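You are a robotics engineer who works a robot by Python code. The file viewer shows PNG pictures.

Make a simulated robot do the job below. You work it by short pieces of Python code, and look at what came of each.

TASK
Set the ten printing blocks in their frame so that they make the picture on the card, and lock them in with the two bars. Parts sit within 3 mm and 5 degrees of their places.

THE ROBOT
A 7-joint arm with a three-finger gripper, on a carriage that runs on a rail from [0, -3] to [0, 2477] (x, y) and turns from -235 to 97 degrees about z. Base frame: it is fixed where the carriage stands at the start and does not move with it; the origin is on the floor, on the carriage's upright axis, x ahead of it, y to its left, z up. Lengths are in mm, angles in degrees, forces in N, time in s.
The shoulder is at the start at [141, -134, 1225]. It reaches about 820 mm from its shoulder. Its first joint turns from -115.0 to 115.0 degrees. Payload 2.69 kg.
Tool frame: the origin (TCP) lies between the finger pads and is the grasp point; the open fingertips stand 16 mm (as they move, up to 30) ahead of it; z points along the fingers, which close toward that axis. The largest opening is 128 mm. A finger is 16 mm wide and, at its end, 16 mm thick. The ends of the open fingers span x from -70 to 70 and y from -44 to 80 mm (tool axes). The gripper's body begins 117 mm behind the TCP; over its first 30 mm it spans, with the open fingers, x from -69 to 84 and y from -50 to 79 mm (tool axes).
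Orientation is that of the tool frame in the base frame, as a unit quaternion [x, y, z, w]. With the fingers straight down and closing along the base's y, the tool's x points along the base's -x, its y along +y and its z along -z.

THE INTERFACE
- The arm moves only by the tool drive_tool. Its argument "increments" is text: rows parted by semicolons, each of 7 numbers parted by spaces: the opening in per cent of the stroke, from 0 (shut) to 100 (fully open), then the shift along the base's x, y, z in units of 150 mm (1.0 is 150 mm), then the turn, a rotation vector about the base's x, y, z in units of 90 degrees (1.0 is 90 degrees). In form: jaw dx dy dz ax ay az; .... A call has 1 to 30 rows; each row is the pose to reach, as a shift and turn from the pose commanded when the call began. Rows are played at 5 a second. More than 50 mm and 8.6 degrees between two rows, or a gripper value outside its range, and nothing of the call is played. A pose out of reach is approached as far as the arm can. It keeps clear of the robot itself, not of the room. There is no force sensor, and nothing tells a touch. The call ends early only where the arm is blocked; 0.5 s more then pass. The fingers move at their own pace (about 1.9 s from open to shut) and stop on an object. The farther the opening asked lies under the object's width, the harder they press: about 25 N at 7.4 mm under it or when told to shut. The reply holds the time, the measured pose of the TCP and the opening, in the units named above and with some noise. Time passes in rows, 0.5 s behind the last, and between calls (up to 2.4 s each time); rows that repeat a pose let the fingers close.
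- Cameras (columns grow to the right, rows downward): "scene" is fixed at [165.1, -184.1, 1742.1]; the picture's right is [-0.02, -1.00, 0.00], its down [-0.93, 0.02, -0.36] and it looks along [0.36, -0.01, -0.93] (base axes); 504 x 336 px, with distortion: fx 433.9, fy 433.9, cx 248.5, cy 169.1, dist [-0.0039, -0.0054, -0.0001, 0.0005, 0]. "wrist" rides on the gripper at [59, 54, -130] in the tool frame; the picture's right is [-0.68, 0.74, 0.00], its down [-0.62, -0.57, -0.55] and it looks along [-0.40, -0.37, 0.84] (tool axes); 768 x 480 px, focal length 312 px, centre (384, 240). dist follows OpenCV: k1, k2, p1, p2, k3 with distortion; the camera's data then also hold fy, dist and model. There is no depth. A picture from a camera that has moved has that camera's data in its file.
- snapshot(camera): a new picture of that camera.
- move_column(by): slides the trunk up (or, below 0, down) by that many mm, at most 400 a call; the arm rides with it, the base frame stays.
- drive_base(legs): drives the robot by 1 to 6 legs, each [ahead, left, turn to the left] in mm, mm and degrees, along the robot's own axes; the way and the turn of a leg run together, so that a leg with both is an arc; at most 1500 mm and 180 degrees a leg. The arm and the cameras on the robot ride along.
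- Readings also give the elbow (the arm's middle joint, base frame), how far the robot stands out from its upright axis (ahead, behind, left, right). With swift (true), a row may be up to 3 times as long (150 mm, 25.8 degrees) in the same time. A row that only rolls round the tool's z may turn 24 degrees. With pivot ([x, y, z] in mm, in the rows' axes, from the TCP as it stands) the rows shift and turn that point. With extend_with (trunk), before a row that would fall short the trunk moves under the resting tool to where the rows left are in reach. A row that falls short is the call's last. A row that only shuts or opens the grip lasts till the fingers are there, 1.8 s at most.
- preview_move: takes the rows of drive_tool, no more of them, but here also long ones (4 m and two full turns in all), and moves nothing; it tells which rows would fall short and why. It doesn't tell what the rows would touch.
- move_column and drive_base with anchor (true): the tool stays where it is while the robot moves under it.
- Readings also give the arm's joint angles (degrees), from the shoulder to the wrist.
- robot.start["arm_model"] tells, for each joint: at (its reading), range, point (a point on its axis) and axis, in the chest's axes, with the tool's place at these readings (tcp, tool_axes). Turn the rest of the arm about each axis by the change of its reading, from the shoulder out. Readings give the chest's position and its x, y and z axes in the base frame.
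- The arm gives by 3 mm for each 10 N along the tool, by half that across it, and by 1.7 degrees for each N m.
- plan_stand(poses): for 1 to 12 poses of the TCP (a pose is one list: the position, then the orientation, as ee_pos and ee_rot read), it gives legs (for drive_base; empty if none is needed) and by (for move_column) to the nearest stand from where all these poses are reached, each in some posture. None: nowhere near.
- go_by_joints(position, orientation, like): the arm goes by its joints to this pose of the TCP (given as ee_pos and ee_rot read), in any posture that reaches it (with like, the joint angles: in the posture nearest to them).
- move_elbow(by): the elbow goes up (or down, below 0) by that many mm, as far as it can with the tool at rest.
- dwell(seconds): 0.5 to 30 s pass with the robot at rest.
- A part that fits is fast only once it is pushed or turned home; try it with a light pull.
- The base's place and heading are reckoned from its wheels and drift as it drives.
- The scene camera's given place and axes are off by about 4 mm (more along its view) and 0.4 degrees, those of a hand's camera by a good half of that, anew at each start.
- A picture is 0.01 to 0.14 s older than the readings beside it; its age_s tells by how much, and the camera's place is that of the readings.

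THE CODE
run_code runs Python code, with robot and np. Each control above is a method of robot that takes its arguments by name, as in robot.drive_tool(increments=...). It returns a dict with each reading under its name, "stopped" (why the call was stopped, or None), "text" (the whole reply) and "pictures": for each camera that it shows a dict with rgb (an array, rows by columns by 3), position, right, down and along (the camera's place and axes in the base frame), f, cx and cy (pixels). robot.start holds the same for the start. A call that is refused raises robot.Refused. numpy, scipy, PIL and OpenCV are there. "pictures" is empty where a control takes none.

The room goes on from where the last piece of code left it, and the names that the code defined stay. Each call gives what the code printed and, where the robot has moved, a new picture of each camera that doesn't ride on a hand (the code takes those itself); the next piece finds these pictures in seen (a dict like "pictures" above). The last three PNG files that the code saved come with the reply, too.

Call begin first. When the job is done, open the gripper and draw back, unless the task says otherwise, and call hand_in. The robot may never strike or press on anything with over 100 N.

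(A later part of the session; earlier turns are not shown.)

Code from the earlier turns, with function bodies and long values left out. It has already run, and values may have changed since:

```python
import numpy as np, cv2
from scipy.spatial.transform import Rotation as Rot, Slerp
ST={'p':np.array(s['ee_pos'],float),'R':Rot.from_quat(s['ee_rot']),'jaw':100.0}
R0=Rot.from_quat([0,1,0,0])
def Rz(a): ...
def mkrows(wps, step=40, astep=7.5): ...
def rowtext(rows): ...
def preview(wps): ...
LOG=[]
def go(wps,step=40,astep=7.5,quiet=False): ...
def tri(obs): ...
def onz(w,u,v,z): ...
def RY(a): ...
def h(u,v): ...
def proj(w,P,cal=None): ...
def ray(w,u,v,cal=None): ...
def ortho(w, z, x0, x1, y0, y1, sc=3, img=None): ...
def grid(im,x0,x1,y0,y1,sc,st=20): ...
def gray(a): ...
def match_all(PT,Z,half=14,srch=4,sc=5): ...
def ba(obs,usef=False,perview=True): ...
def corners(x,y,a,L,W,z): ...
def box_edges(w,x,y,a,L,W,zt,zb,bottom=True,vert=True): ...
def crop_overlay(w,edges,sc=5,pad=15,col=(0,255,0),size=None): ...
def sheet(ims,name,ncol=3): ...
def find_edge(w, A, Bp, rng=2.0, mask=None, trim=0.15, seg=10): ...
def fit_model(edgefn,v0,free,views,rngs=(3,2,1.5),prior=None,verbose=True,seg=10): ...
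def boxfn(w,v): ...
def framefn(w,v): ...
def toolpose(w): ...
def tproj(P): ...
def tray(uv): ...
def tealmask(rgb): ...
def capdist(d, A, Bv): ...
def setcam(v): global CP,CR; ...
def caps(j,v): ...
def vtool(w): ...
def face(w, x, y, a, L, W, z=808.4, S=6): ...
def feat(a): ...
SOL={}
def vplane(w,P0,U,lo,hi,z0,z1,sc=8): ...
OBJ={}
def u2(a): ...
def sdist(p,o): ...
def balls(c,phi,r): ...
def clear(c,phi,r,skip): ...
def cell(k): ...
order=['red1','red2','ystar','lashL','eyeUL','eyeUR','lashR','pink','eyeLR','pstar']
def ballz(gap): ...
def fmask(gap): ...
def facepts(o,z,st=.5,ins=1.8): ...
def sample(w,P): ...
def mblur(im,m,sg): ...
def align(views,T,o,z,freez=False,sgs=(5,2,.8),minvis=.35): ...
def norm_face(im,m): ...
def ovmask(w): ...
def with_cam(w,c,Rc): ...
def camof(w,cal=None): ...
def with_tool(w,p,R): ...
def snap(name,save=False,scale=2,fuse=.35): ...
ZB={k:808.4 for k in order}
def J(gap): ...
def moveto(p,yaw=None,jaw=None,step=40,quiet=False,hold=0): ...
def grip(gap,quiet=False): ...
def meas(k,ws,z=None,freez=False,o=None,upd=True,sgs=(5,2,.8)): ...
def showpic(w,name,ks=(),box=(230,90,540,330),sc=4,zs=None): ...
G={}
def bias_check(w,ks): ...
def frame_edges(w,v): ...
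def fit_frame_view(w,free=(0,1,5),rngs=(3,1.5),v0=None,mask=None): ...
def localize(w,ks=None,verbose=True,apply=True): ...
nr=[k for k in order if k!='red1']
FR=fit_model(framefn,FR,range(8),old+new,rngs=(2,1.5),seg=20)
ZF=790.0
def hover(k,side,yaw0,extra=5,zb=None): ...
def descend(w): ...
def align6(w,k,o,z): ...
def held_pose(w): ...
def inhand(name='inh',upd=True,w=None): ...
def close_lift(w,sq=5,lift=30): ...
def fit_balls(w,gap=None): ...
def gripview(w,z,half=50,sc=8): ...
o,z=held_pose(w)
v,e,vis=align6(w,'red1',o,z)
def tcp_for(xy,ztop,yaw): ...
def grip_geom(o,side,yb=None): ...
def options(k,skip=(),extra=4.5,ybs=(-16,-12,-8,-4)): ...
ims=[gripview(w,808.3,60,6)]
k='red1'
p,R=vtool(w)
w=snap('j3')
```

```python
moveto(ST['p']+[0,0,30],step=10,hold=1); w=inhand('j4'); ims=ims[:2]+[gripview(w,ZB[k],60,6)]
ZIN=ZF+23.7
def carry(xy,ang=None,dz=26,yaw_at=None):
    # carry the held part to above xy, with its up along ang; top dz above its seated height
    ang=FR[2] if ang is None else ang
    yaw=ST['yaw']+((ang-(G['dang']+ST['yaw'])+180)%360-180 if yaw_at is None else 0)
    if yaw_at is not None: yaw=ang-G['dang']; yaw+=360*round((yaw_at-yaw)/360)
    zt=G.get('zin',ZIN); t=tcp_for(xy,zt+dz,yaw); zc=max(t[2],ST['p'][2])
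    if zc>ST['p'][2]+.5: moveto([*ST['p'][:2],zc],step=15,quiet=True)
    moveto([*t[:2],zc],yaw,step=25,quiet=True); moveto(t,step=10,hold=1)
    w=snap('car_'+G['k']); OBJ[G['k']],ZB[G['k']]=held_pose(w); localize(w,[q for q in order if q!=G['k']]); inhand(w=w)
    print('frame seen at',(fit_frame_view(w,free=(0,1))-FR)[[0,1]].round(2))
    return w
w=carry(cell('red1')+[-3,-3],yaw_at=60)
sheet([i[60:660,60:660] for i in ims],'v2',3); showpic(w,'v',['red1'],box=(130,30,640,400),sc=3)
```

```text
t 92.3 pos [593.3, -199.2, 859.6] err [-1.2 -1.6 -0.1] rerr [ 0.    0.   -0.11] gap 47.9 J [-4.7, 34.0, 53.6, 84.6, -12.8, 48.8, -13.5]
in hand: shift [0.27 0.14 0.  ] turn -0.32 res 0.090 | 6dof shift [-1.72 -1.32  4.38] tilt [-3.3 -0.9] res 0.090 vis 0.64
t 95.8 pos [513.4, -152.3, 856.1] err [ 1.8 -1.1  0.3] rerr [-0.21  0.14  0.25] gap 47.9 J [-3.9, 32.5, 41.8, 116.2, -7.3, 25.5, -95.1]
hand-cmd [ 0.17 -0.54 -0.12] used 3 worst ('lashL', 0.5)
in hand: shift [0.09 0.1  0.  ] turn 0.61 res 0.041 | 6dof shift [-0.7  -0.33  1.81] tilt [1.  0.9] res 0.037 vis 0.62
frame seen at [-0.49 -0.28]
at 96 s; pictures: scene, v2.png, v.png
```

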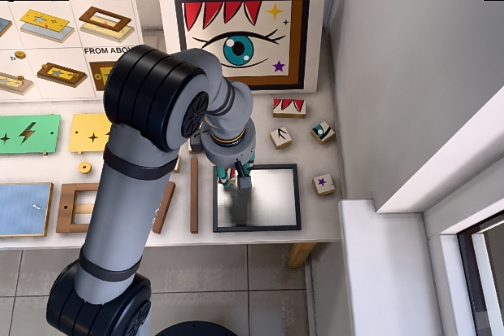

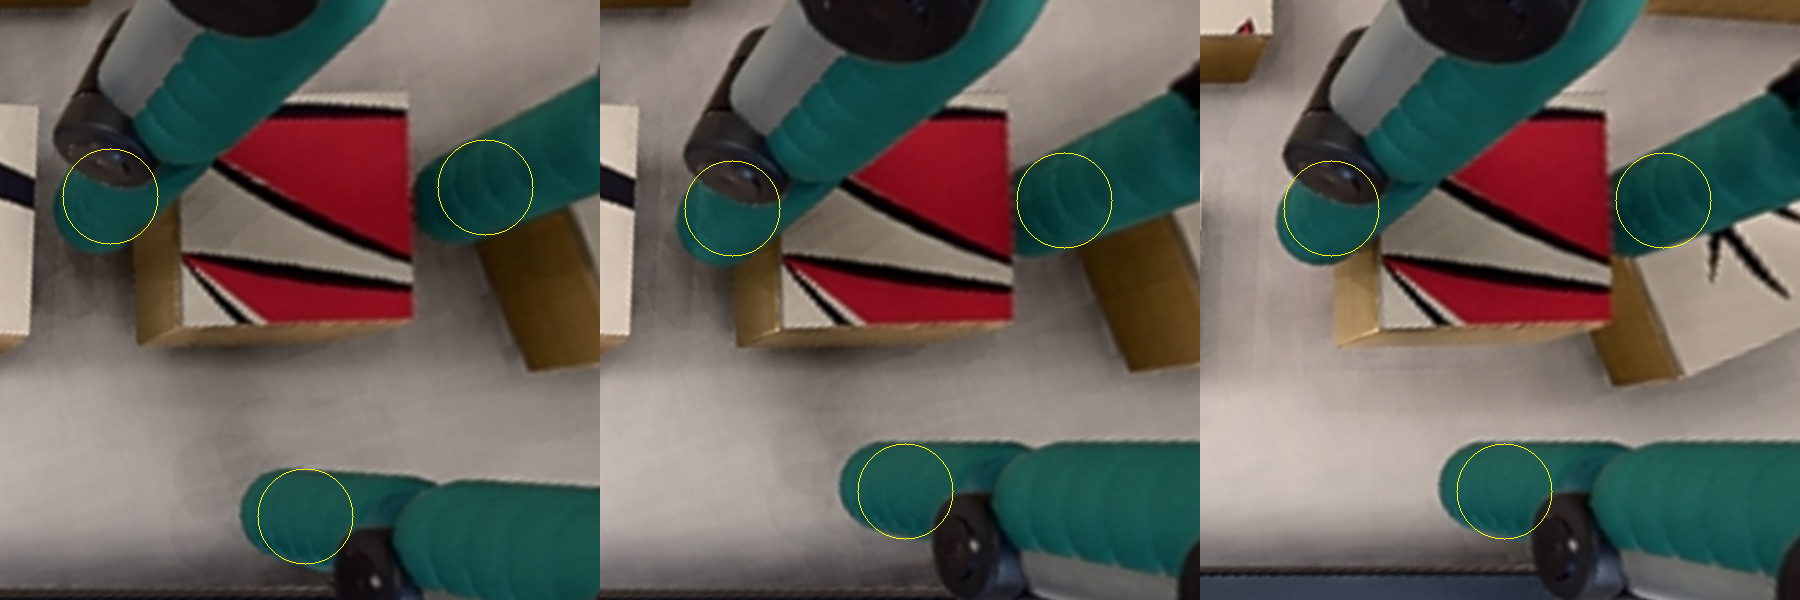

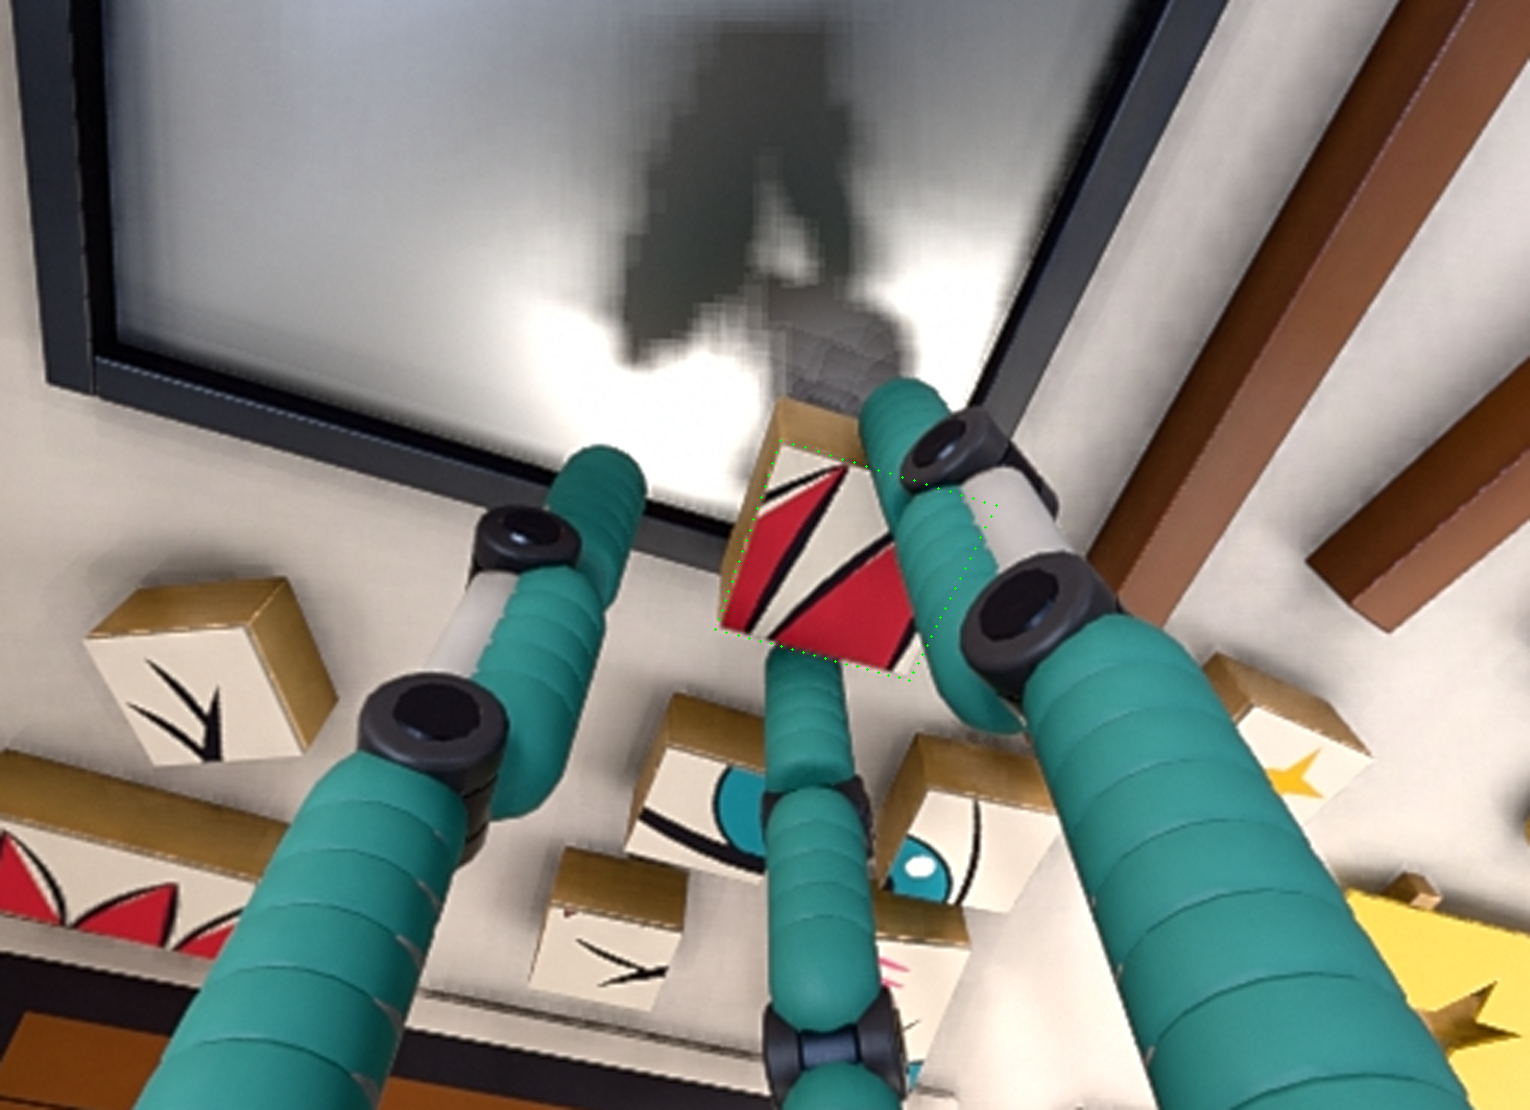

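```python
def others(): return [q for q in order if q!=G['k']]
def lower(w,xy,ang=None,dz=1.0):
    ang=FR[2] if ang is None else ang; e=np.clip(w['err'],-2,2)*.8; G['e']=e
    yaw=ST['yaw']+((ang-(G['dang']+ST['yaw'])+180)%360-180); zt=G.get('zin',ZIN)
    moveto(tcp_for(xy,zt+12,yaw)-e,yaw,step=8,quiet=True); moveto(tcp_for(xy,zt+dz,yaw)-e,step=4,hold=1)
    w=snap('low2_'+G['k']); localize(w,others()); inhand(w=w,upd=False); print('held at',OBJ[G['k']][:3].round(2),round(ZB[G['k']],2),'wanted',np.round(xy,2))
    return w
def slide(w,xy,dz=.2,step=4):
    k=G['k']; o,z=held_pose(w); zt=G.get('zin',ZIN)
    moveto(ST['p']+[xy[0]-o[0],xy[1]-o[1],0],step=step,quiet=True); moveto(ST['p']+[0,0,zt+dz-z],step=2,hold=1)
    w=snap('sl_'+k); localize(w,others()); inhand(w=w,upd=False); print('held at',OBJ[k][:3].round(2),round(ZB[k],2),'wanted',np.round(xy,2))
    return w
def release(extra=8,up=32):
    k=G['k']; grip(G['gap']+extra); ZB[k]=G.get('zin',ZIN)
    moveto(ST['p']+[0,0,16],step=6,quiet=True); moveto(ST['p']+[0,0,up-16],step=16,hold=1)
    w=snap('rel_'+k); localize(w,others()); meas(k,[w]); print('off its cell',(OBJ[k][:2]-cell(k)).round(2) if k in SOL else '')
    return w
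w=lower(w,cell('red1')+[-3,-3])
w=slide(w,cell('red1')+[-.8,-.8])
w=release()
showpic(w,'v',['red1'])
```

```text
t 97.5 pos [512.6, -152.2, 830.8] err [ 1.2 -1.5 -0.1] rerr [-0.37  0.18  0.19] gap 47.9 J [-4.3, 32.9, 46.2, 115.6, -6.3, 21.1, -93.3]
hand-cmd [ 0.67  0.26 -0.41] used 2 worst ('lashR', 0.4)
in hand: shift [-0.   -0.04  0.  ] turn 0.02 res 0.041 | 6dof shift [-0.5  -0.26  1.24] tilt [0.4 1.1] res 0.039 vis 0.63
held at [ 5.1129e+02 -1.3542e+02  1.7000e-01] 814.32 wanted [ 510.84 -136.04]
t 98.4 pos [513.0, -149.8, 830.7] err [-0.2 -0.7  0.3] rerr [-0.37  0.18  0.19] gap 47.9 J [-4.4, 32.8, 46.2, 115.4, -6.4, 21.2, -93.1]
hand-cmd [ 0.3  -0.23 -0.14] used 3 worst ('red2', 0.2)
in hand: shift [-0.01 -0.06  0.  ] turn 0.10 res 0.041 | 6dof shift [-0.4  -0.18  1.03] tilt [0.1 1.3] res 0.038 vis 0.63
held at [ 5.1266e+02 -1.3435e+02  1.7000e-01] 814.15 wanted [ 513.04 -133.84]
t 99.4 pos [513.0, -149.8, 830.7] err [-0.2 -0.7  0.3] rerr [-0.31  0.08 -0.32] gap 55.5 J [-4.4, 32.9, 46.2, 115.4, -6.4, 21.2, -92.6]
t 101.2 pos [514.4, -151.3, 862.3] err [ 1.2 -2.2 -0.1] rerr [-0.31  0.08 -0.32] gap 55.5 J [-3.7, 31.9, 40.5, 116.3, -7.6, 26.9, -94.1]
hand-cmd [ 0.42 -0.39 -0.16] used 2 worst ('lashL', 0.5)
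red1 [ 5.1233e+02 -1.3429e+02 -1.0000e-01  8.1370e+02] moved [-0.34  0.06 -0.27] res 0.034 views 1
off its cell [-1.52 -1.25]
at 101 s; pictures: scene, v.png
```

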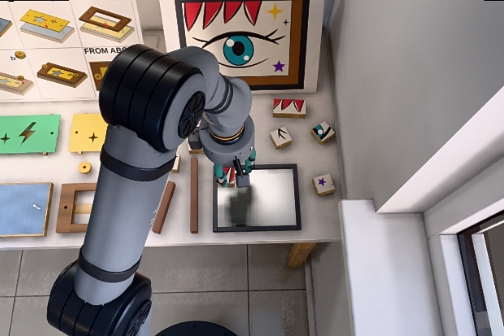

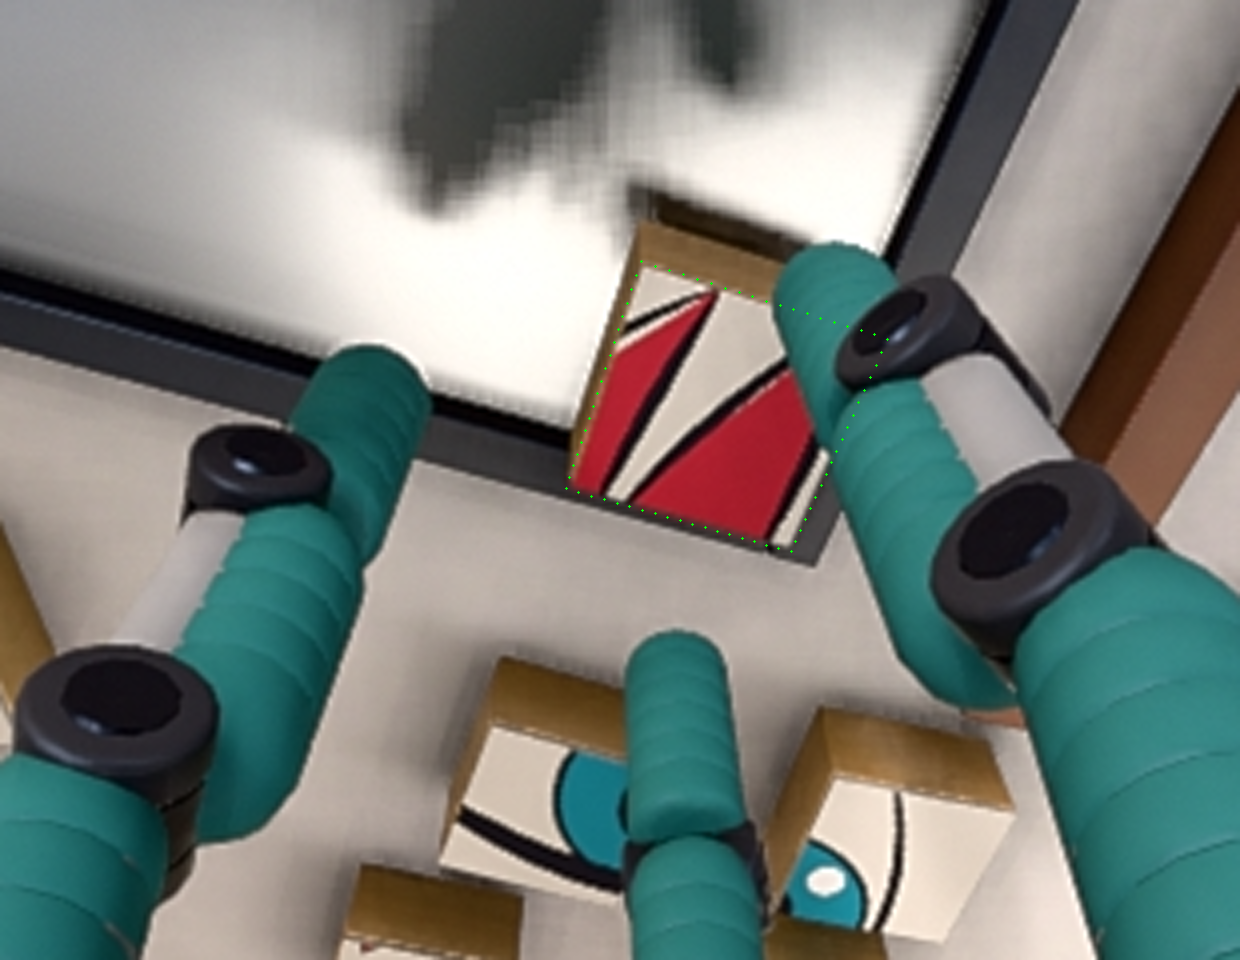

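```python
def survey(poses,tag,ks,loc=None,freez=False,frame=True):
    global FR
    ws=[]
    for i,(p,y) in enumerate(poses):
        if ST['p'][2]<875: moveto([*ST['p'][:2],880],quiet=True)
        moveto(p,y,100,quiet=True,hold=1); w=snap('%s%d'%(tag,i)); localize(w,[q for q in order if q not in ks] if loc is None else loc); ws.append(w)
    for k in ks: meas(k,ws,freez=freez,upd=not freez)
    if frame:
        fs=np.array([fit_frame_view(w,free=(0,1,2)) for w in ws]); print('frame moved',(fs-FR)[:,:3].round(2).tolist())
    return ws
ws=survey([([520,-170,900],43),([540,-190,900],-47),([560,-170,900],-137)],'d',['red1'],freez=True)
G['yb']=-16
w=hover('red2',0,26,extra=4.5,zb=808.3-6)
showpic(w,'v',['red2'])
```

```text
hand-cmd [ 0.46 -0.34 -0.04] used 6 worst ('red2', 0.4)
hand-cmd [ 0.07 -0.65 -0.05] used 5 worst ('pstar', 0.4)
hand-cmd [-0.79 -0.45 -0.25] used 4 worst ('eyeUL', 0.9)
red1 [ 5.1316e+02 -1.3419e+02  5.0000e-02  8.1246e+02] moved [0.83 0.1  0.16] res 0.031 views 3
frame moved [[-0.16, 0.09, -0.06], [-0.12, 0.12, 0.01], [-0.07, -0.14, 0.09]]
t 114.4 pos [677.2, -288.0, 865.6] err [-2.6  0.7 13.3] rerr [-0.16  0.2  -0.04] gap 67.1 J [25.4, -0.6, 82.6, 15.9, -30.1, 97.9, -80.8]
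hand-cmd [-2.    1.71 13.62] used 3 worst ('eyeUL', 2.4)
red2 [ 689.02 -289.05   -3.87  808.3 ] moved [-0.02  0.22 -0.04] res 0.047 views 1
clear (6.8, 'card')
at 114 s; pictures: scene, v.png
```

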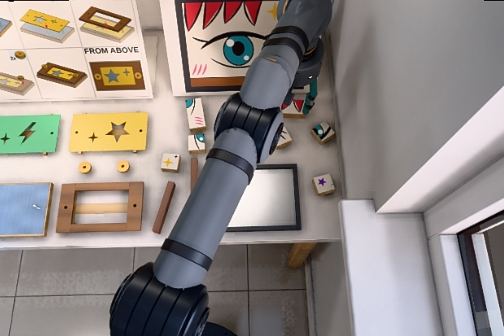

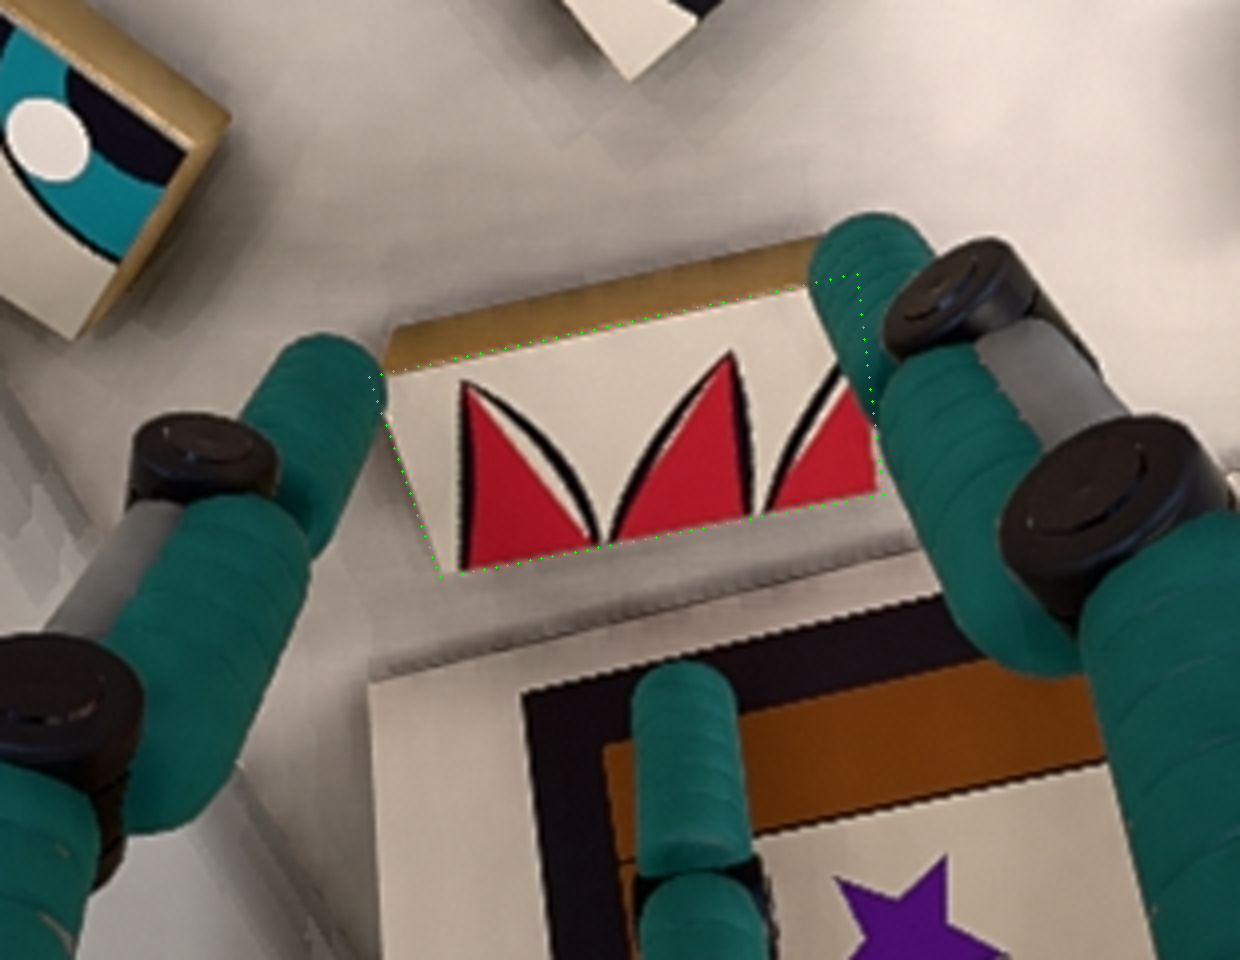

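```python
for t in LOG[-2:]: print(t);print()
r=robot.dwell(seconds=1); print(r['text'])
```

```text
time_s: 113.7
ee_pos: [678.9, -288.1, 880.4]
ee_rot: [-0.227, 0.974, -0.003, 0.0]
finger_gap: 67.1
joint angles: [25.5, -0.8, 80.9, 16.2, -30.9, 99.6, -81.6]
elbow: [465.1, -187.7, 1154.0]
joints allow a turn about the tool's z of: [0.0, 0.0]
trunk travel left (down, up): [-763.0, 227.0]
robot x, y, heading: [-1.0, -0.5, 0.0]
stands out: [745.0, 218.0, 2687.0, 355.0]
chest position: [-0.8, -0.8, 1144.8]
chest axes: [[1.0, 0.0, 0.0], [0.0, 1.0, -0.0001], [0.0, 0.0001, 1.0]]

time_s: 114.4
ee_pos: [677.2, -288.0, 865.6]
ee_rot: [-0.226, 0.974, -0.001, -0.002]
finger_gap: 67.1
joint angles: [25.4, -0.6, 82.6, 15.9, -30.1, 97.9, -80.8]
elbow: [462.3, -189.9, 1145.0]
out of reach, approached as far as the arm can: row 2 (row 2: the arm is stretched; short by 15.0 mm and 0.0 degrees)
joints allow a turn about the tool's z of: [250.0, -90.0]
trunk travel left (down, up): [-763.0, 227.0]
robot x, y, heading: [-1.0, -0.6, 0.0]
stands out: [745.0, 218.0, 2687.0, 355.0]
chest position: [-0.9, -0.8, 1144.8]
chest axes: [[1.0, 0.0, 0.0002], [0.0, 1.0, -0.0001], [-0.0002, 0.0001, 1.0]]

time_s: 115.4
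ee_pos: [677.5, -288.2, 865.6]
ee_rot: [-0.226, 0.974, -0.002, -0.002]
finger_gap: 67.1
joint angles: [25.4, -0.6, 82.6, 15.9, -30.1, 97.9, -80.8]
elbow: [462.3, -189.9, 1145.0]
trunk travel left (down, up): [-763.0, 227.0]
robot x, y, heading: [-1.0, -0.6, 0.0]
stands out: [745.0, 218.0, 2687.0, 355.0]
chest position: [-0.7, -0.9, 1144.8]
chest axes: [[1.0, 0.0, 0.0], [0.0, 1.0, 0.0], [0.0, 0.0, 1.0]]
at 115 s; pictures: scene
```

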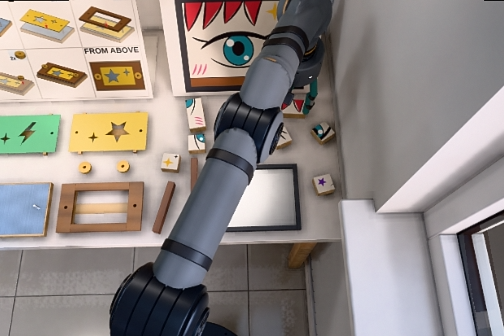

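```python
def go(wps,step=40,astep=7.5,quiet=False):
    rows=mkrows(wps,step,astep); r=None
    while rows:
        part=rows[:30]; rows=rows[30:]; txt=rowtext(part)
        pv=robot.preview_move(increments=txt)['text']
        if 'every row is in reach' not in pv: raise RuntimeError(pv)
        r=robot.drive_tool(increments=txt); ST['last']=r
        ST['p'],ST['R'],ST['jaw']=part[-1][0].copy(),part[-1][1],part[-1][2]
        LOG.append(r['text'])
        if r['stopped'] or 'out of reach' in r['text']:
            print(r['text']); ST['p']=np.array(r['ee_pos'],float)+[0,1.2,0]; ST['R']=Rot.from_quat(r['ee_rot']); raise RuntimeError('stopped')
    e=np.array(r['ee_pos'])-ST['p']; er=np.degrees((Rot.from_quat(r['ee_rot'])*ST['R'].inv()).as_rotvec())
    if not quiet: print('t',r['time_s'],'pos',r['ee_pos'],'err',e.round(1),'rerr',er.round(2),'gap',r['finger_gap'],'J',r['joint angles'])
    return r
ST['p']=np.array([677.5,-287.2,865.8]); ST['T']=Rot.identity()
def RY(a): return Rz(a)*ST['T']*R0
ZIN=812.5; ZF=788.8; ZB['red1']=ZIN; OBJ['red1'][:3]=[513.16,-134.19,.05]
E=[]
for p,y in [([630,-250,890],26),([600,-200,890],43),([600,-180,890],0)]:
    moveto(p,y,100,hold=1); w=snap('t',fuse=1); E.append(localize(w))
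print(np.mean(E,0))
```

```text
t 116.9 pos [629.3, -250.5, 891.1] err [-0.7 -0.5  1.1] rerr [-0.11 -0.03  0.02] gap 127.6 J [44.9, -28.0, 58.3, 64.2, -18.6, 67.3, -61.1]
hand-cmd [-0.97  0.37  0.32] used 3 worst ('red2', 0.3)
t 118.1 pos [600.3, -200.9, 889.9] err [ 0.3 -0.9 -0.1] rerr [-0.06 -0.15 -0.08] gap 127.6 J [49.3, -38.7, 51.3, 79.9, -15.1, 56.8, -68.7]
hand-cmd [ 0.02  0.36 -0.97] used 6 worst ('red2', 0.7)
t 119.7 pos [600.0, -180.9, 890.6] err [ 0.  -0.9  0.6] rerr [-0.11  0.   -0.34] gap 127.6 J [45.9, -36.9, 49.7, 83.3, -14.6, 54.8, -23.2]
hand-cmd [ 0.2  -0.16  0.01] used 6 worst ('red2', 0.4)
[-0.24963753  0.19122789 -0.21408017]
at 120 s; pictures: scene
```

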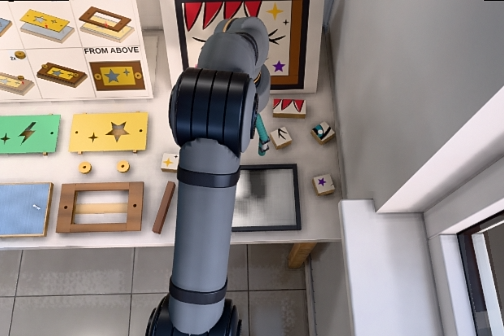

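```python
ST['p']=ST['p']+np.mean(E,0)
def tiltT(dirang,th,yaw): # fingers point toward world direction dirang by th, when the hand has this yaw
    return Rz(-yaw)*Rot.from_rotvec(-np.radians(th)*np.array([*u2(dirang+90),0]))*Rz(yaw)
def tcp_ball(c,zb,yaw,gap=48): return np.array([*c,zb])-RY(yaw).apply([0,0,ballz(gap)])
def hover(k,side,yaw0,extra=4.5,zb=None,tilt=None,yb=-16,up=28):
    G.clear(); G['yb']=yb
    o=OBJ[k]; c,r=grip_geom(o,side); yaw=o[2]+side-90; yaw+=120*round((yaw0-yaw)/120)
    zb=ZB[k]-6 if zb is None else zb
    G.update(k=k,side=side,r=r,zb=zb,extra=extra,yaw=yaw,gap=2*(r-8))
    if ST['p'][2]<868: moveto([*ST['p'][:2],880],quiet=True)
    ST['T']=Rot.identity() if tilt is None else tiltT(*tilt,yaw)
    t=tcp_ball(c,zb+up,yaw,G['gap'])
    moveto([*t[:2],max(880,t[2])],yaw,J(2*(r+extra-8)),quiet=True); moveto(t,step=20,hold=1)
    w=snap('hov_'+k); localize(w,others()); old_=OBJ[k].copy(); v=meas(k,[w]); print('clear',clear(c,o[2]+side,r+extra,[k]))
    G['ok']=v is not None and np.abs(v[:3]-old_[:3]).max()<2.5
    return w
def descend(w):
    k=G['k'];c,r=grip_geom(OBJ[k],G['side']); e=np.clip(w['err'],-2,2)*.8; t=tcp_ball(c,G['zb'],ST['yaw'],G['gap'])
    moveto(t+[0,0,14]-e,step=15,quiet=True); moveto(t-e,step=6,hold=1)
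    w=snap('low_'+k); localize(w,others()); v=meas(k,[w],upd=False); print('axis - wanted',(vtool(w)[0]-t).round(2))
    G['ok']=v is not None and np.abs(v[:3]-OBJ[k][:3]).max()<2 and np.abs(vtool(w)[0]-t).max()<2
    return w
def close_lift(w,sq=5,lift=30):
    k=G['k']; p,R=vtool(w); G['rel']=R.inv().apply(np.array([*OBJ[k][:2],ZB[k]])-p); G['dang']=OBJ[k][2]-ST['yaw']
    grip(G['gap']-sq); w=inhand('cl_'+k)
    moveto(ST['p']+[0,0,6],step=3,quiet=True); moveto(ST['p']+[0,0,lift-6],step=10,hold=1)
    return inhand('inh_'+k)
w=hover('red2',0,26,zb=799.4,tilt=(OBJ['red2'][2],6))
assert G['ok']
w=descend(w); showpic(w,'v',['red2'])
```

```text
t 122.0 pos [678.9, -288.7, 850.6] err [ 1.4 -0.4  1.7] rerr [ 0.03  0.01 -0.08] gap 66.5 J [39.8, -18.0, 70.5, 47.6, -15.7, 66.0, -67.0]
hand-cmd [1.33 0.18 1.63] used 3 worst ('eyeUL', 0.9)
red2 [ 688.95 -289.12   -3.91  808.3 ] moved [-0.07 -0.07 -0.04] res 0.061 views 1
clear (6.8, 'card')
t 123.6 pos [675.5, -288.7, 821.5] err [-0.9 -0.2  1.9] rerr [ 0.03  0.01 -0.08] gap 66.5 J [39.9, -18.0, 73.8, 47.6, -14.3, 61.9, -65.9]
hand-cmd [0.57 0.45 1.73] used 3 worst ('eyeUL', 0.7)
red2 [ 689.   -289.19   -3.93  808.3 ] moved [ 0.05 -0.07 -0.02] res 0.064 views 1
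axis - wanted [-0.49  0.3   0.43]
at 124 s; pictures: scene, v.png
```

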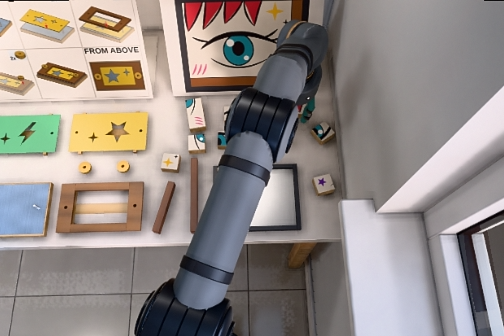

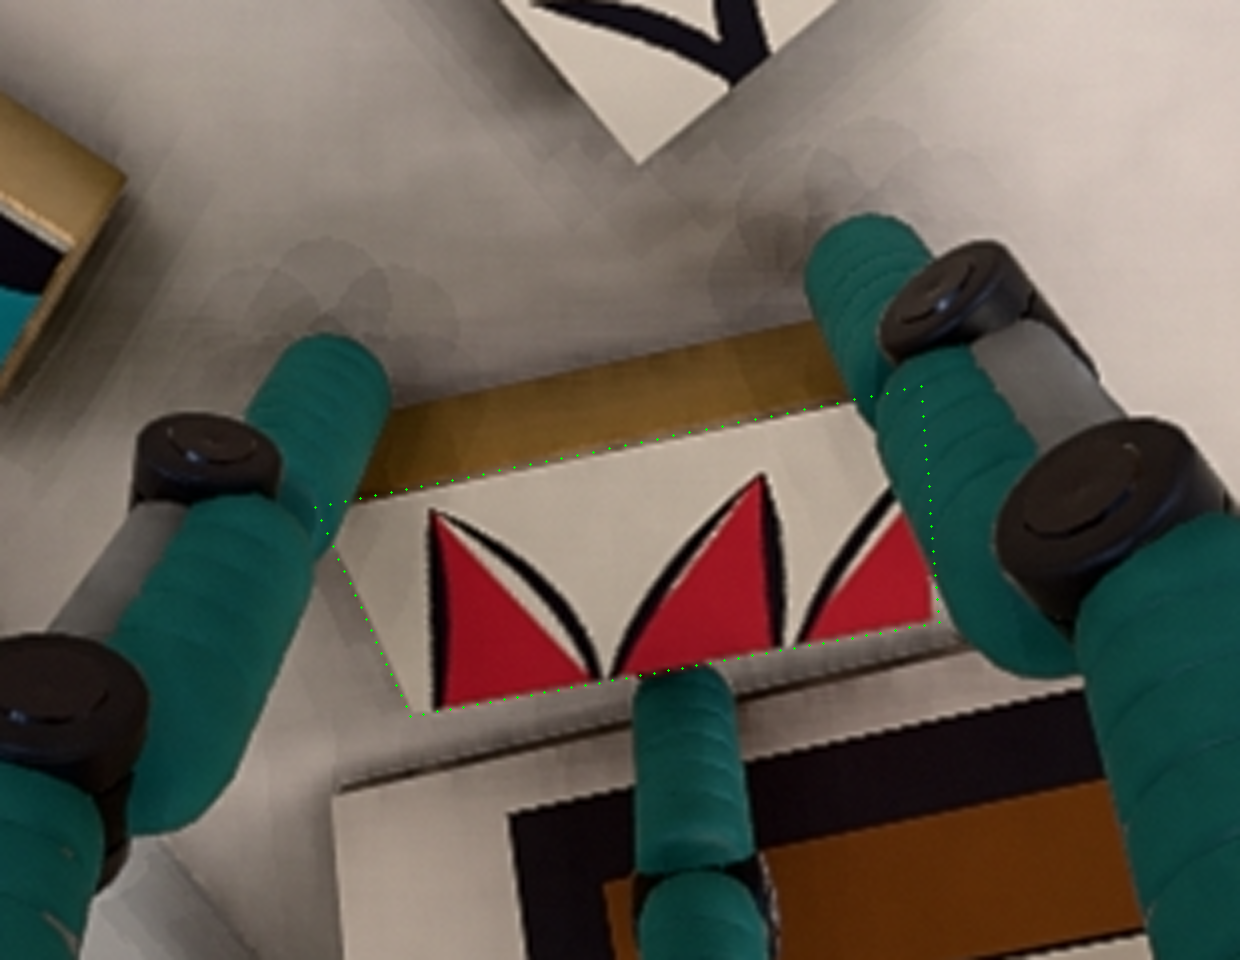

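```python
w=close_lift(w,lift=32); showpic(w,'v',['red2'])
```

```text
t 124.8 pos [675.3, -288.6, 821.8] err [-1.1 -0.1  2.2] rerr [ 0.03  0.01 -0.08] gap 57.5 J [39.9, -18.1, 73.7, 47.7, -14.3, 61.9, -65.9]
in hand: shift [ 1.07  0.28 -0.11] turn -0.27 res 0.060 | 6dof shift [ 1.35  0.52 -0.66] tilt [0.1 0.1] res 0.061 vis 0.77
t 126.8 pos [676.3, -289.3, 853.3] err [-0.1 -0.8  1.7] rerr [ 0.03  0.01 -0.08] gap 57.1 J [39.8, -17.9, 69.8, 48.8, -15.5, 65.4, -66.9]
in hand: shift [ 0.01  0.02 -0.  ] turn -0.02 res 0.061 | 6dof shift [ 0.32  0.27 -0.59] tilt [0.2 0.2] res 0.061 vis 0.75
at 127 s; pictures: scene, v.png
```

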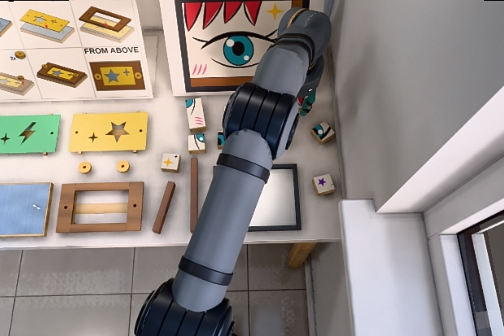

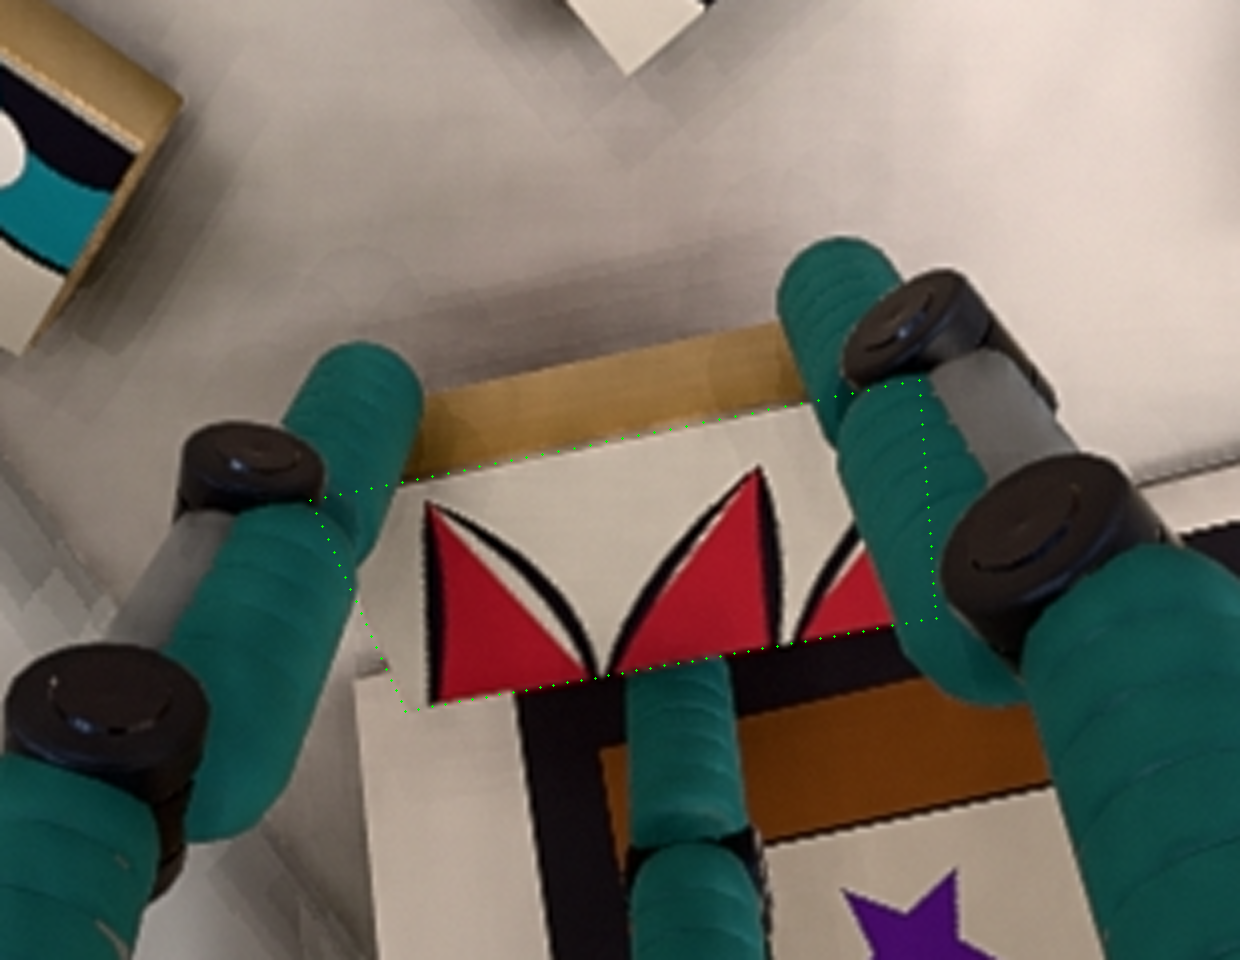

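```python
w=carry(cell('red2')+[-3,-6],dz=30)
w=lower(w,cell('red2')+[-3,-6])
w=slide(w,cell('red2')+[-.6,-.6])
showpic(w,'v2',['red1','red2'])
w=release()
meas('red1',[w],upd=False)
showpic(w,'v',['red1','red2'])
```

```text
t 129.9 pos [500.9, -200.0, 857.7] err [ 0.8 -2.1  2.2] rerr [-0.28  0.35 -0.21] gap 57.1 J [66.2, -57.3, 43.0, 111.6, -3.8, 22.8, -46.9]
hand-cmd [ 1.42 -0.8   0.35] used 3 worst ('ystar', 0.2)
in hand: shift [ 0.06 -0.01 -0.  ] turn -0.09 res 0.060 | 6dof shift [ 0.37  0.21 -0.59] tilt [0.6 1.2] res 0.060 vis 0.75
frame seen at [-0.    0.07]
t 131.9 pos [500.5, -198.5, 826.0] err [ 1.5 -1.3 -0.2] rerr [-0.28  0.35 -0.3 ] gap 57.1 J [66.5, -57.7, 47.9, 111.1, -2.0, 17.7, -46.0]
hand-cmd [ 1.59 -0.78  0.73] used 3 worst ('ystar', 0.3)
in hand: shift [ 0.   -0.01  0.  ] turn -0.09 res 0.060 | 6dof shift [ 0.31  0.22 -0.57] tilt [0.4 1.2] res 0.060 vis 0.75
held at [ 5.1141e+02 -1.9855e+02  1.7000e-01] 813.9 wanted [ 511.02 -198.29]
t 133.2 pos [502.8, -193.2, 826.0] err [ 1.8 -1.7  1. ] rerr [-0.39  0.32 -0.3 ] gap 57.1 J [65.8, -57.9, 48.0, 111.3, -2.2, 17.4, -44.7]
hand-cmd [ 1.13 -0.31  1.13] used 3 worst ('pstar', 0.5)
in hand: shift [ 0.01 -0.01 -0.  ] turn -0.20 res 0.060 | 6dof shift [ 0.31  0.22 -0.56] tilt [0.5 1.2] res 0.060 vis 0.75
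held at [ 5.1296e+02 -1.9244e+02  1.7000e-01] 813.1 wanted [ 513.42 -192.89]
t 134.2 pos [502.8, -193.2, 826.0] err [ 1.8 -1.7  1. ] rerr [-0.39  0.32 -0.3 ] gap 66.5 J [65.8, -57.9, 48.0, 111.2, -2.2, 17.4, -44.7]
t 135.9 pos [501.8, -194.3, 858.3] err [ 0.8 -2.8  1.3] rerr [-0.39  0.32 -0.3 ] gap 66.5 J [65.1, -57.0, 42.4, 112.2, -4.0, 22.7, -45.8]
hand-cmd [ 1.85 -0.56  0.75] used 3 worst ('ystar', 0.4)
red2 [ 5.1304e+02 -1.9263e+02  8.0000e-02  8.1250e+02] moved [ 0.08 -0.18 -0.09] res 0.055 views 1
off its cell [-0.97 -0.34]
red1 not seen
at 136 s; pictures: scene, v2.png, v.png
```

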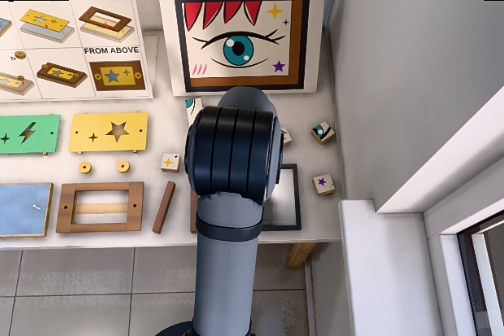

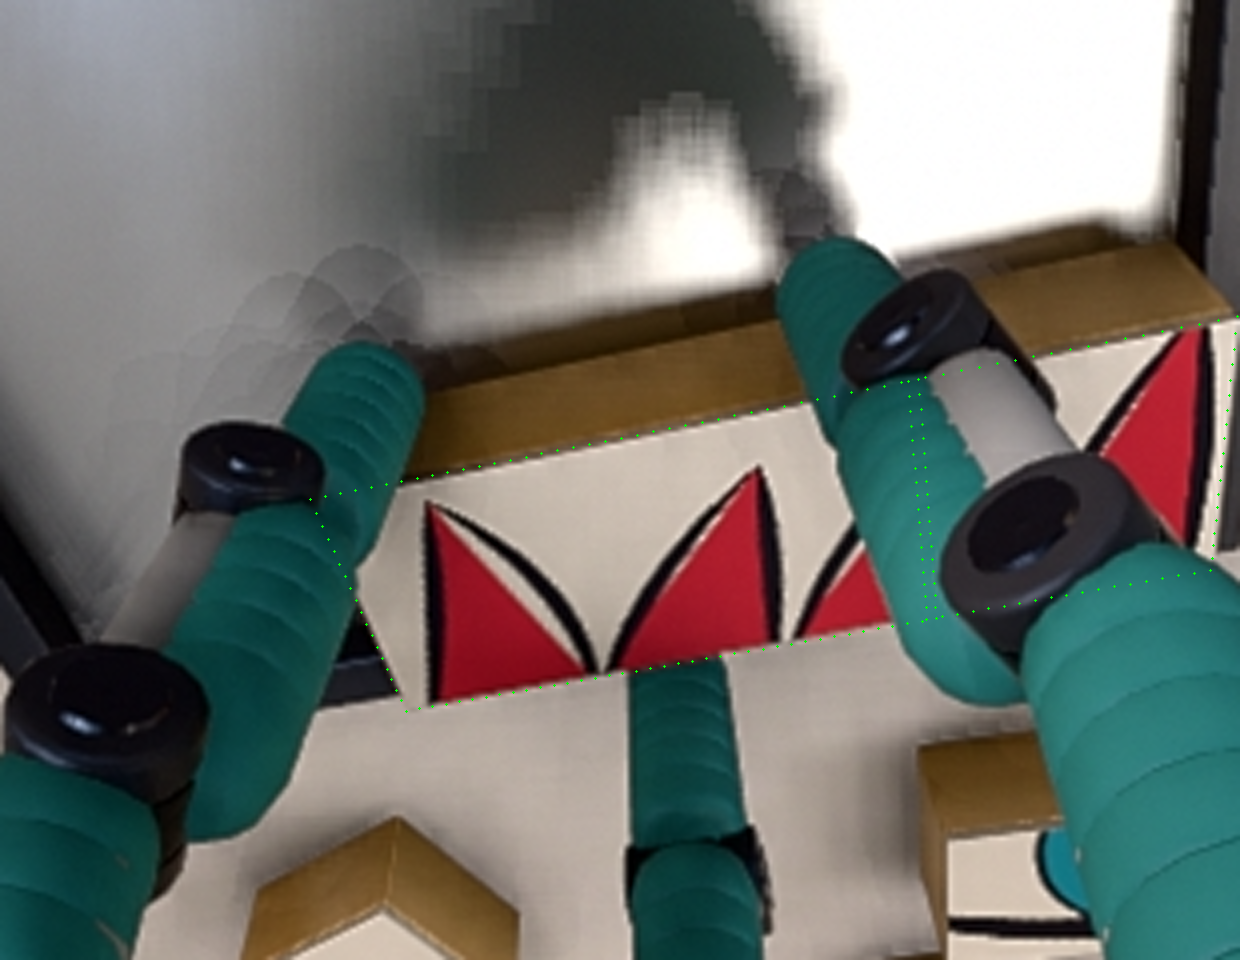

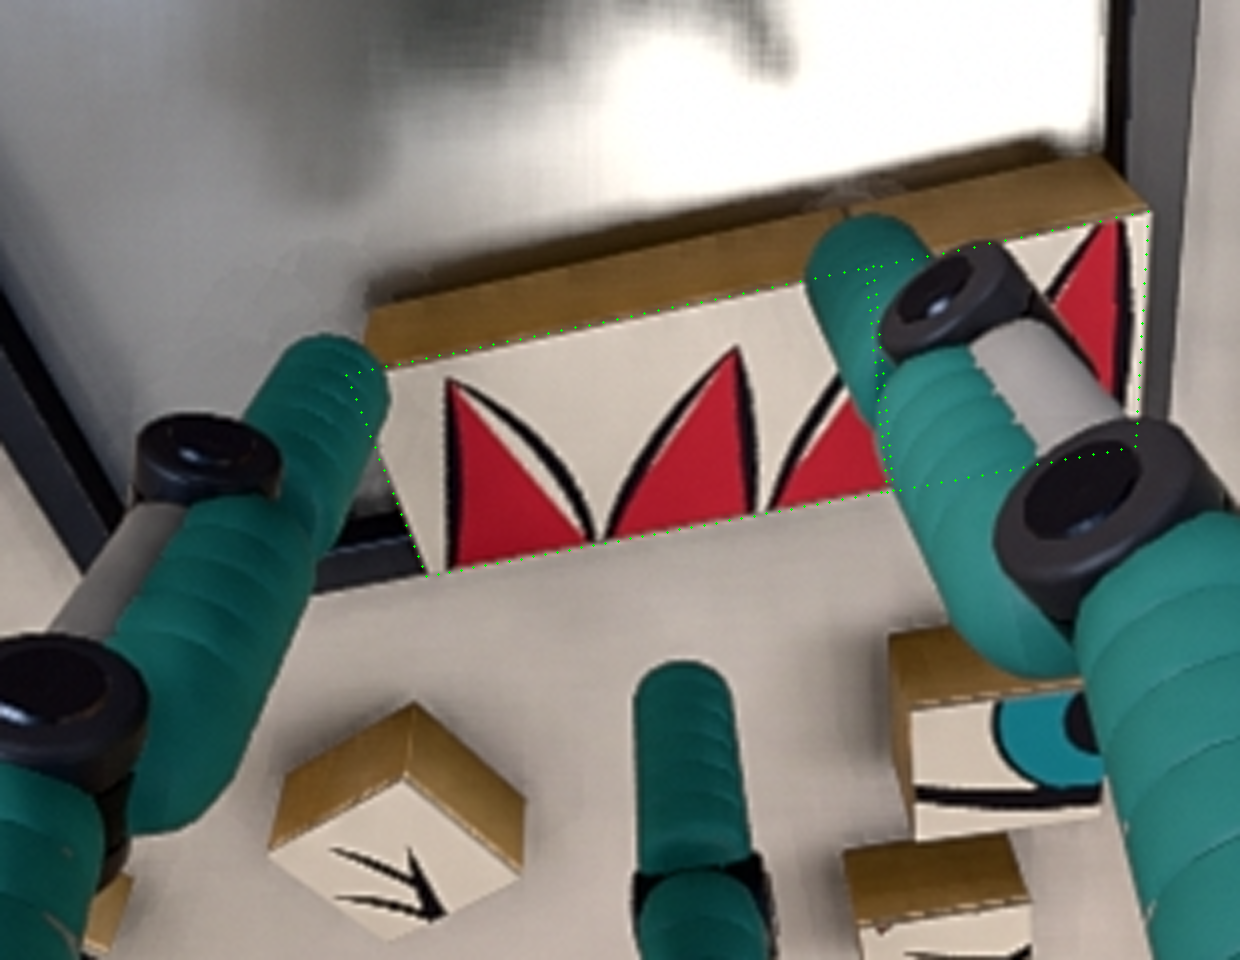

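```python
moveto(ST['p']+[0,0,25],quiet=True); ST['T']=Rot.identity()
ws=survey([([520,-170,890],43),([530,-150,890],-47)],'e',['red1','red2'])
print(ST['last']['elbow'])
options('ystar')
w=hover('ystar',270,22,zb=808.3-5.2)
assert G['ok']
w=descend(w); showpic(w,'v',['ystar'],box=(130,30,640,400),sc=3)
```

```text
hand-cmd [ 0.87 -0.65  0.8 ] used 5 worst ('eyeLR', 0.5)
hand-cmd [ 0.39 -0.79  0.09] used 4 worst ('pstar', 0.5)
red1 [ 5.132e+02 -1.334e+02  4.100e-01  8.125e+02] moved [0.04 0.79 0.36] res 0.044 views 2
red2 [ 5.1322e+02 -1.9279e+02  3.7000e-01  8.1250e+02] moved [ 0.18 -0.17  0.29] res 0.043 views 2
frame moved [[-0.3, -0.08, 0.19], [0.08, 0.21, -0.04]]
[367.5, -144.0, 1340.6]
   ystar side 0 [(-16, 8.2, 'short'), (-12, 8.3, 'short'), (-8, 8.8, 'short'), (-4, 9.4, 'short')] [(-128, -210), (-8, -90), (112, 30)]
   ystar side 90 [(-16, -4.8, 'short'), (-12, -4.2, 'short'), (-8, -2.9, 'short'), (-4, 0.2, 'short')] [(-158, -240), (-38, -120), (82, 0)]
   ystar side 180 [(-16, -12.4, 'long'), (-12, -8.4, 'long'), (-8, -4.4, 'long'), (-4, -0.5, 'long')] [(-188, -270), (-68, -150), (52, -30)]
   ystar side 270 [(-16, 8.6, 'long'), (-12, 9.3, 'long'), (-8, 9.9, 'long'), (-4, 10.5, 'long')] [(-98, -180), (22, -60)]
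t 143.5 pos [569.8, -8.3, 854.2] err [ 0.9 -1.1  1.2] rerr [-0.04  0.22 -0.01] gap 57.1 J [41.4, -55.2, 49.2, 95.3, -10.8, 41.3, -19.2]
hand-cmd [ 0.38 -1.1   0.31] used 4 worst ('eyeUL', 0.4)
ystar [553.11  -5.29  82.41 808.3 ] moved [ 0.07 -0.2   0.03] res 0.040 views 1
clear (8.6, 'long')
t 145.2 pos [569.9, -7.3, 827.2] err [ 1.2 -0.8  2.4] rerr [-0.04  0.22 -0.01] gap 57.1 J [41.4, -55.3, 53.3, 94.9, -9.6, 37.0, -17.8]
hand-cmd [-0.28 -0.84  1.09] used 3 worst ('red2', 0.2)
ystar [552.69  -5.13  82.54 808.3 ] moved [-0.42  0.16  0.14] res 0.048 views 1
axis - wanted [-0.58  0.05  0.84]
at 145 s; pictures: scene, v.png
```

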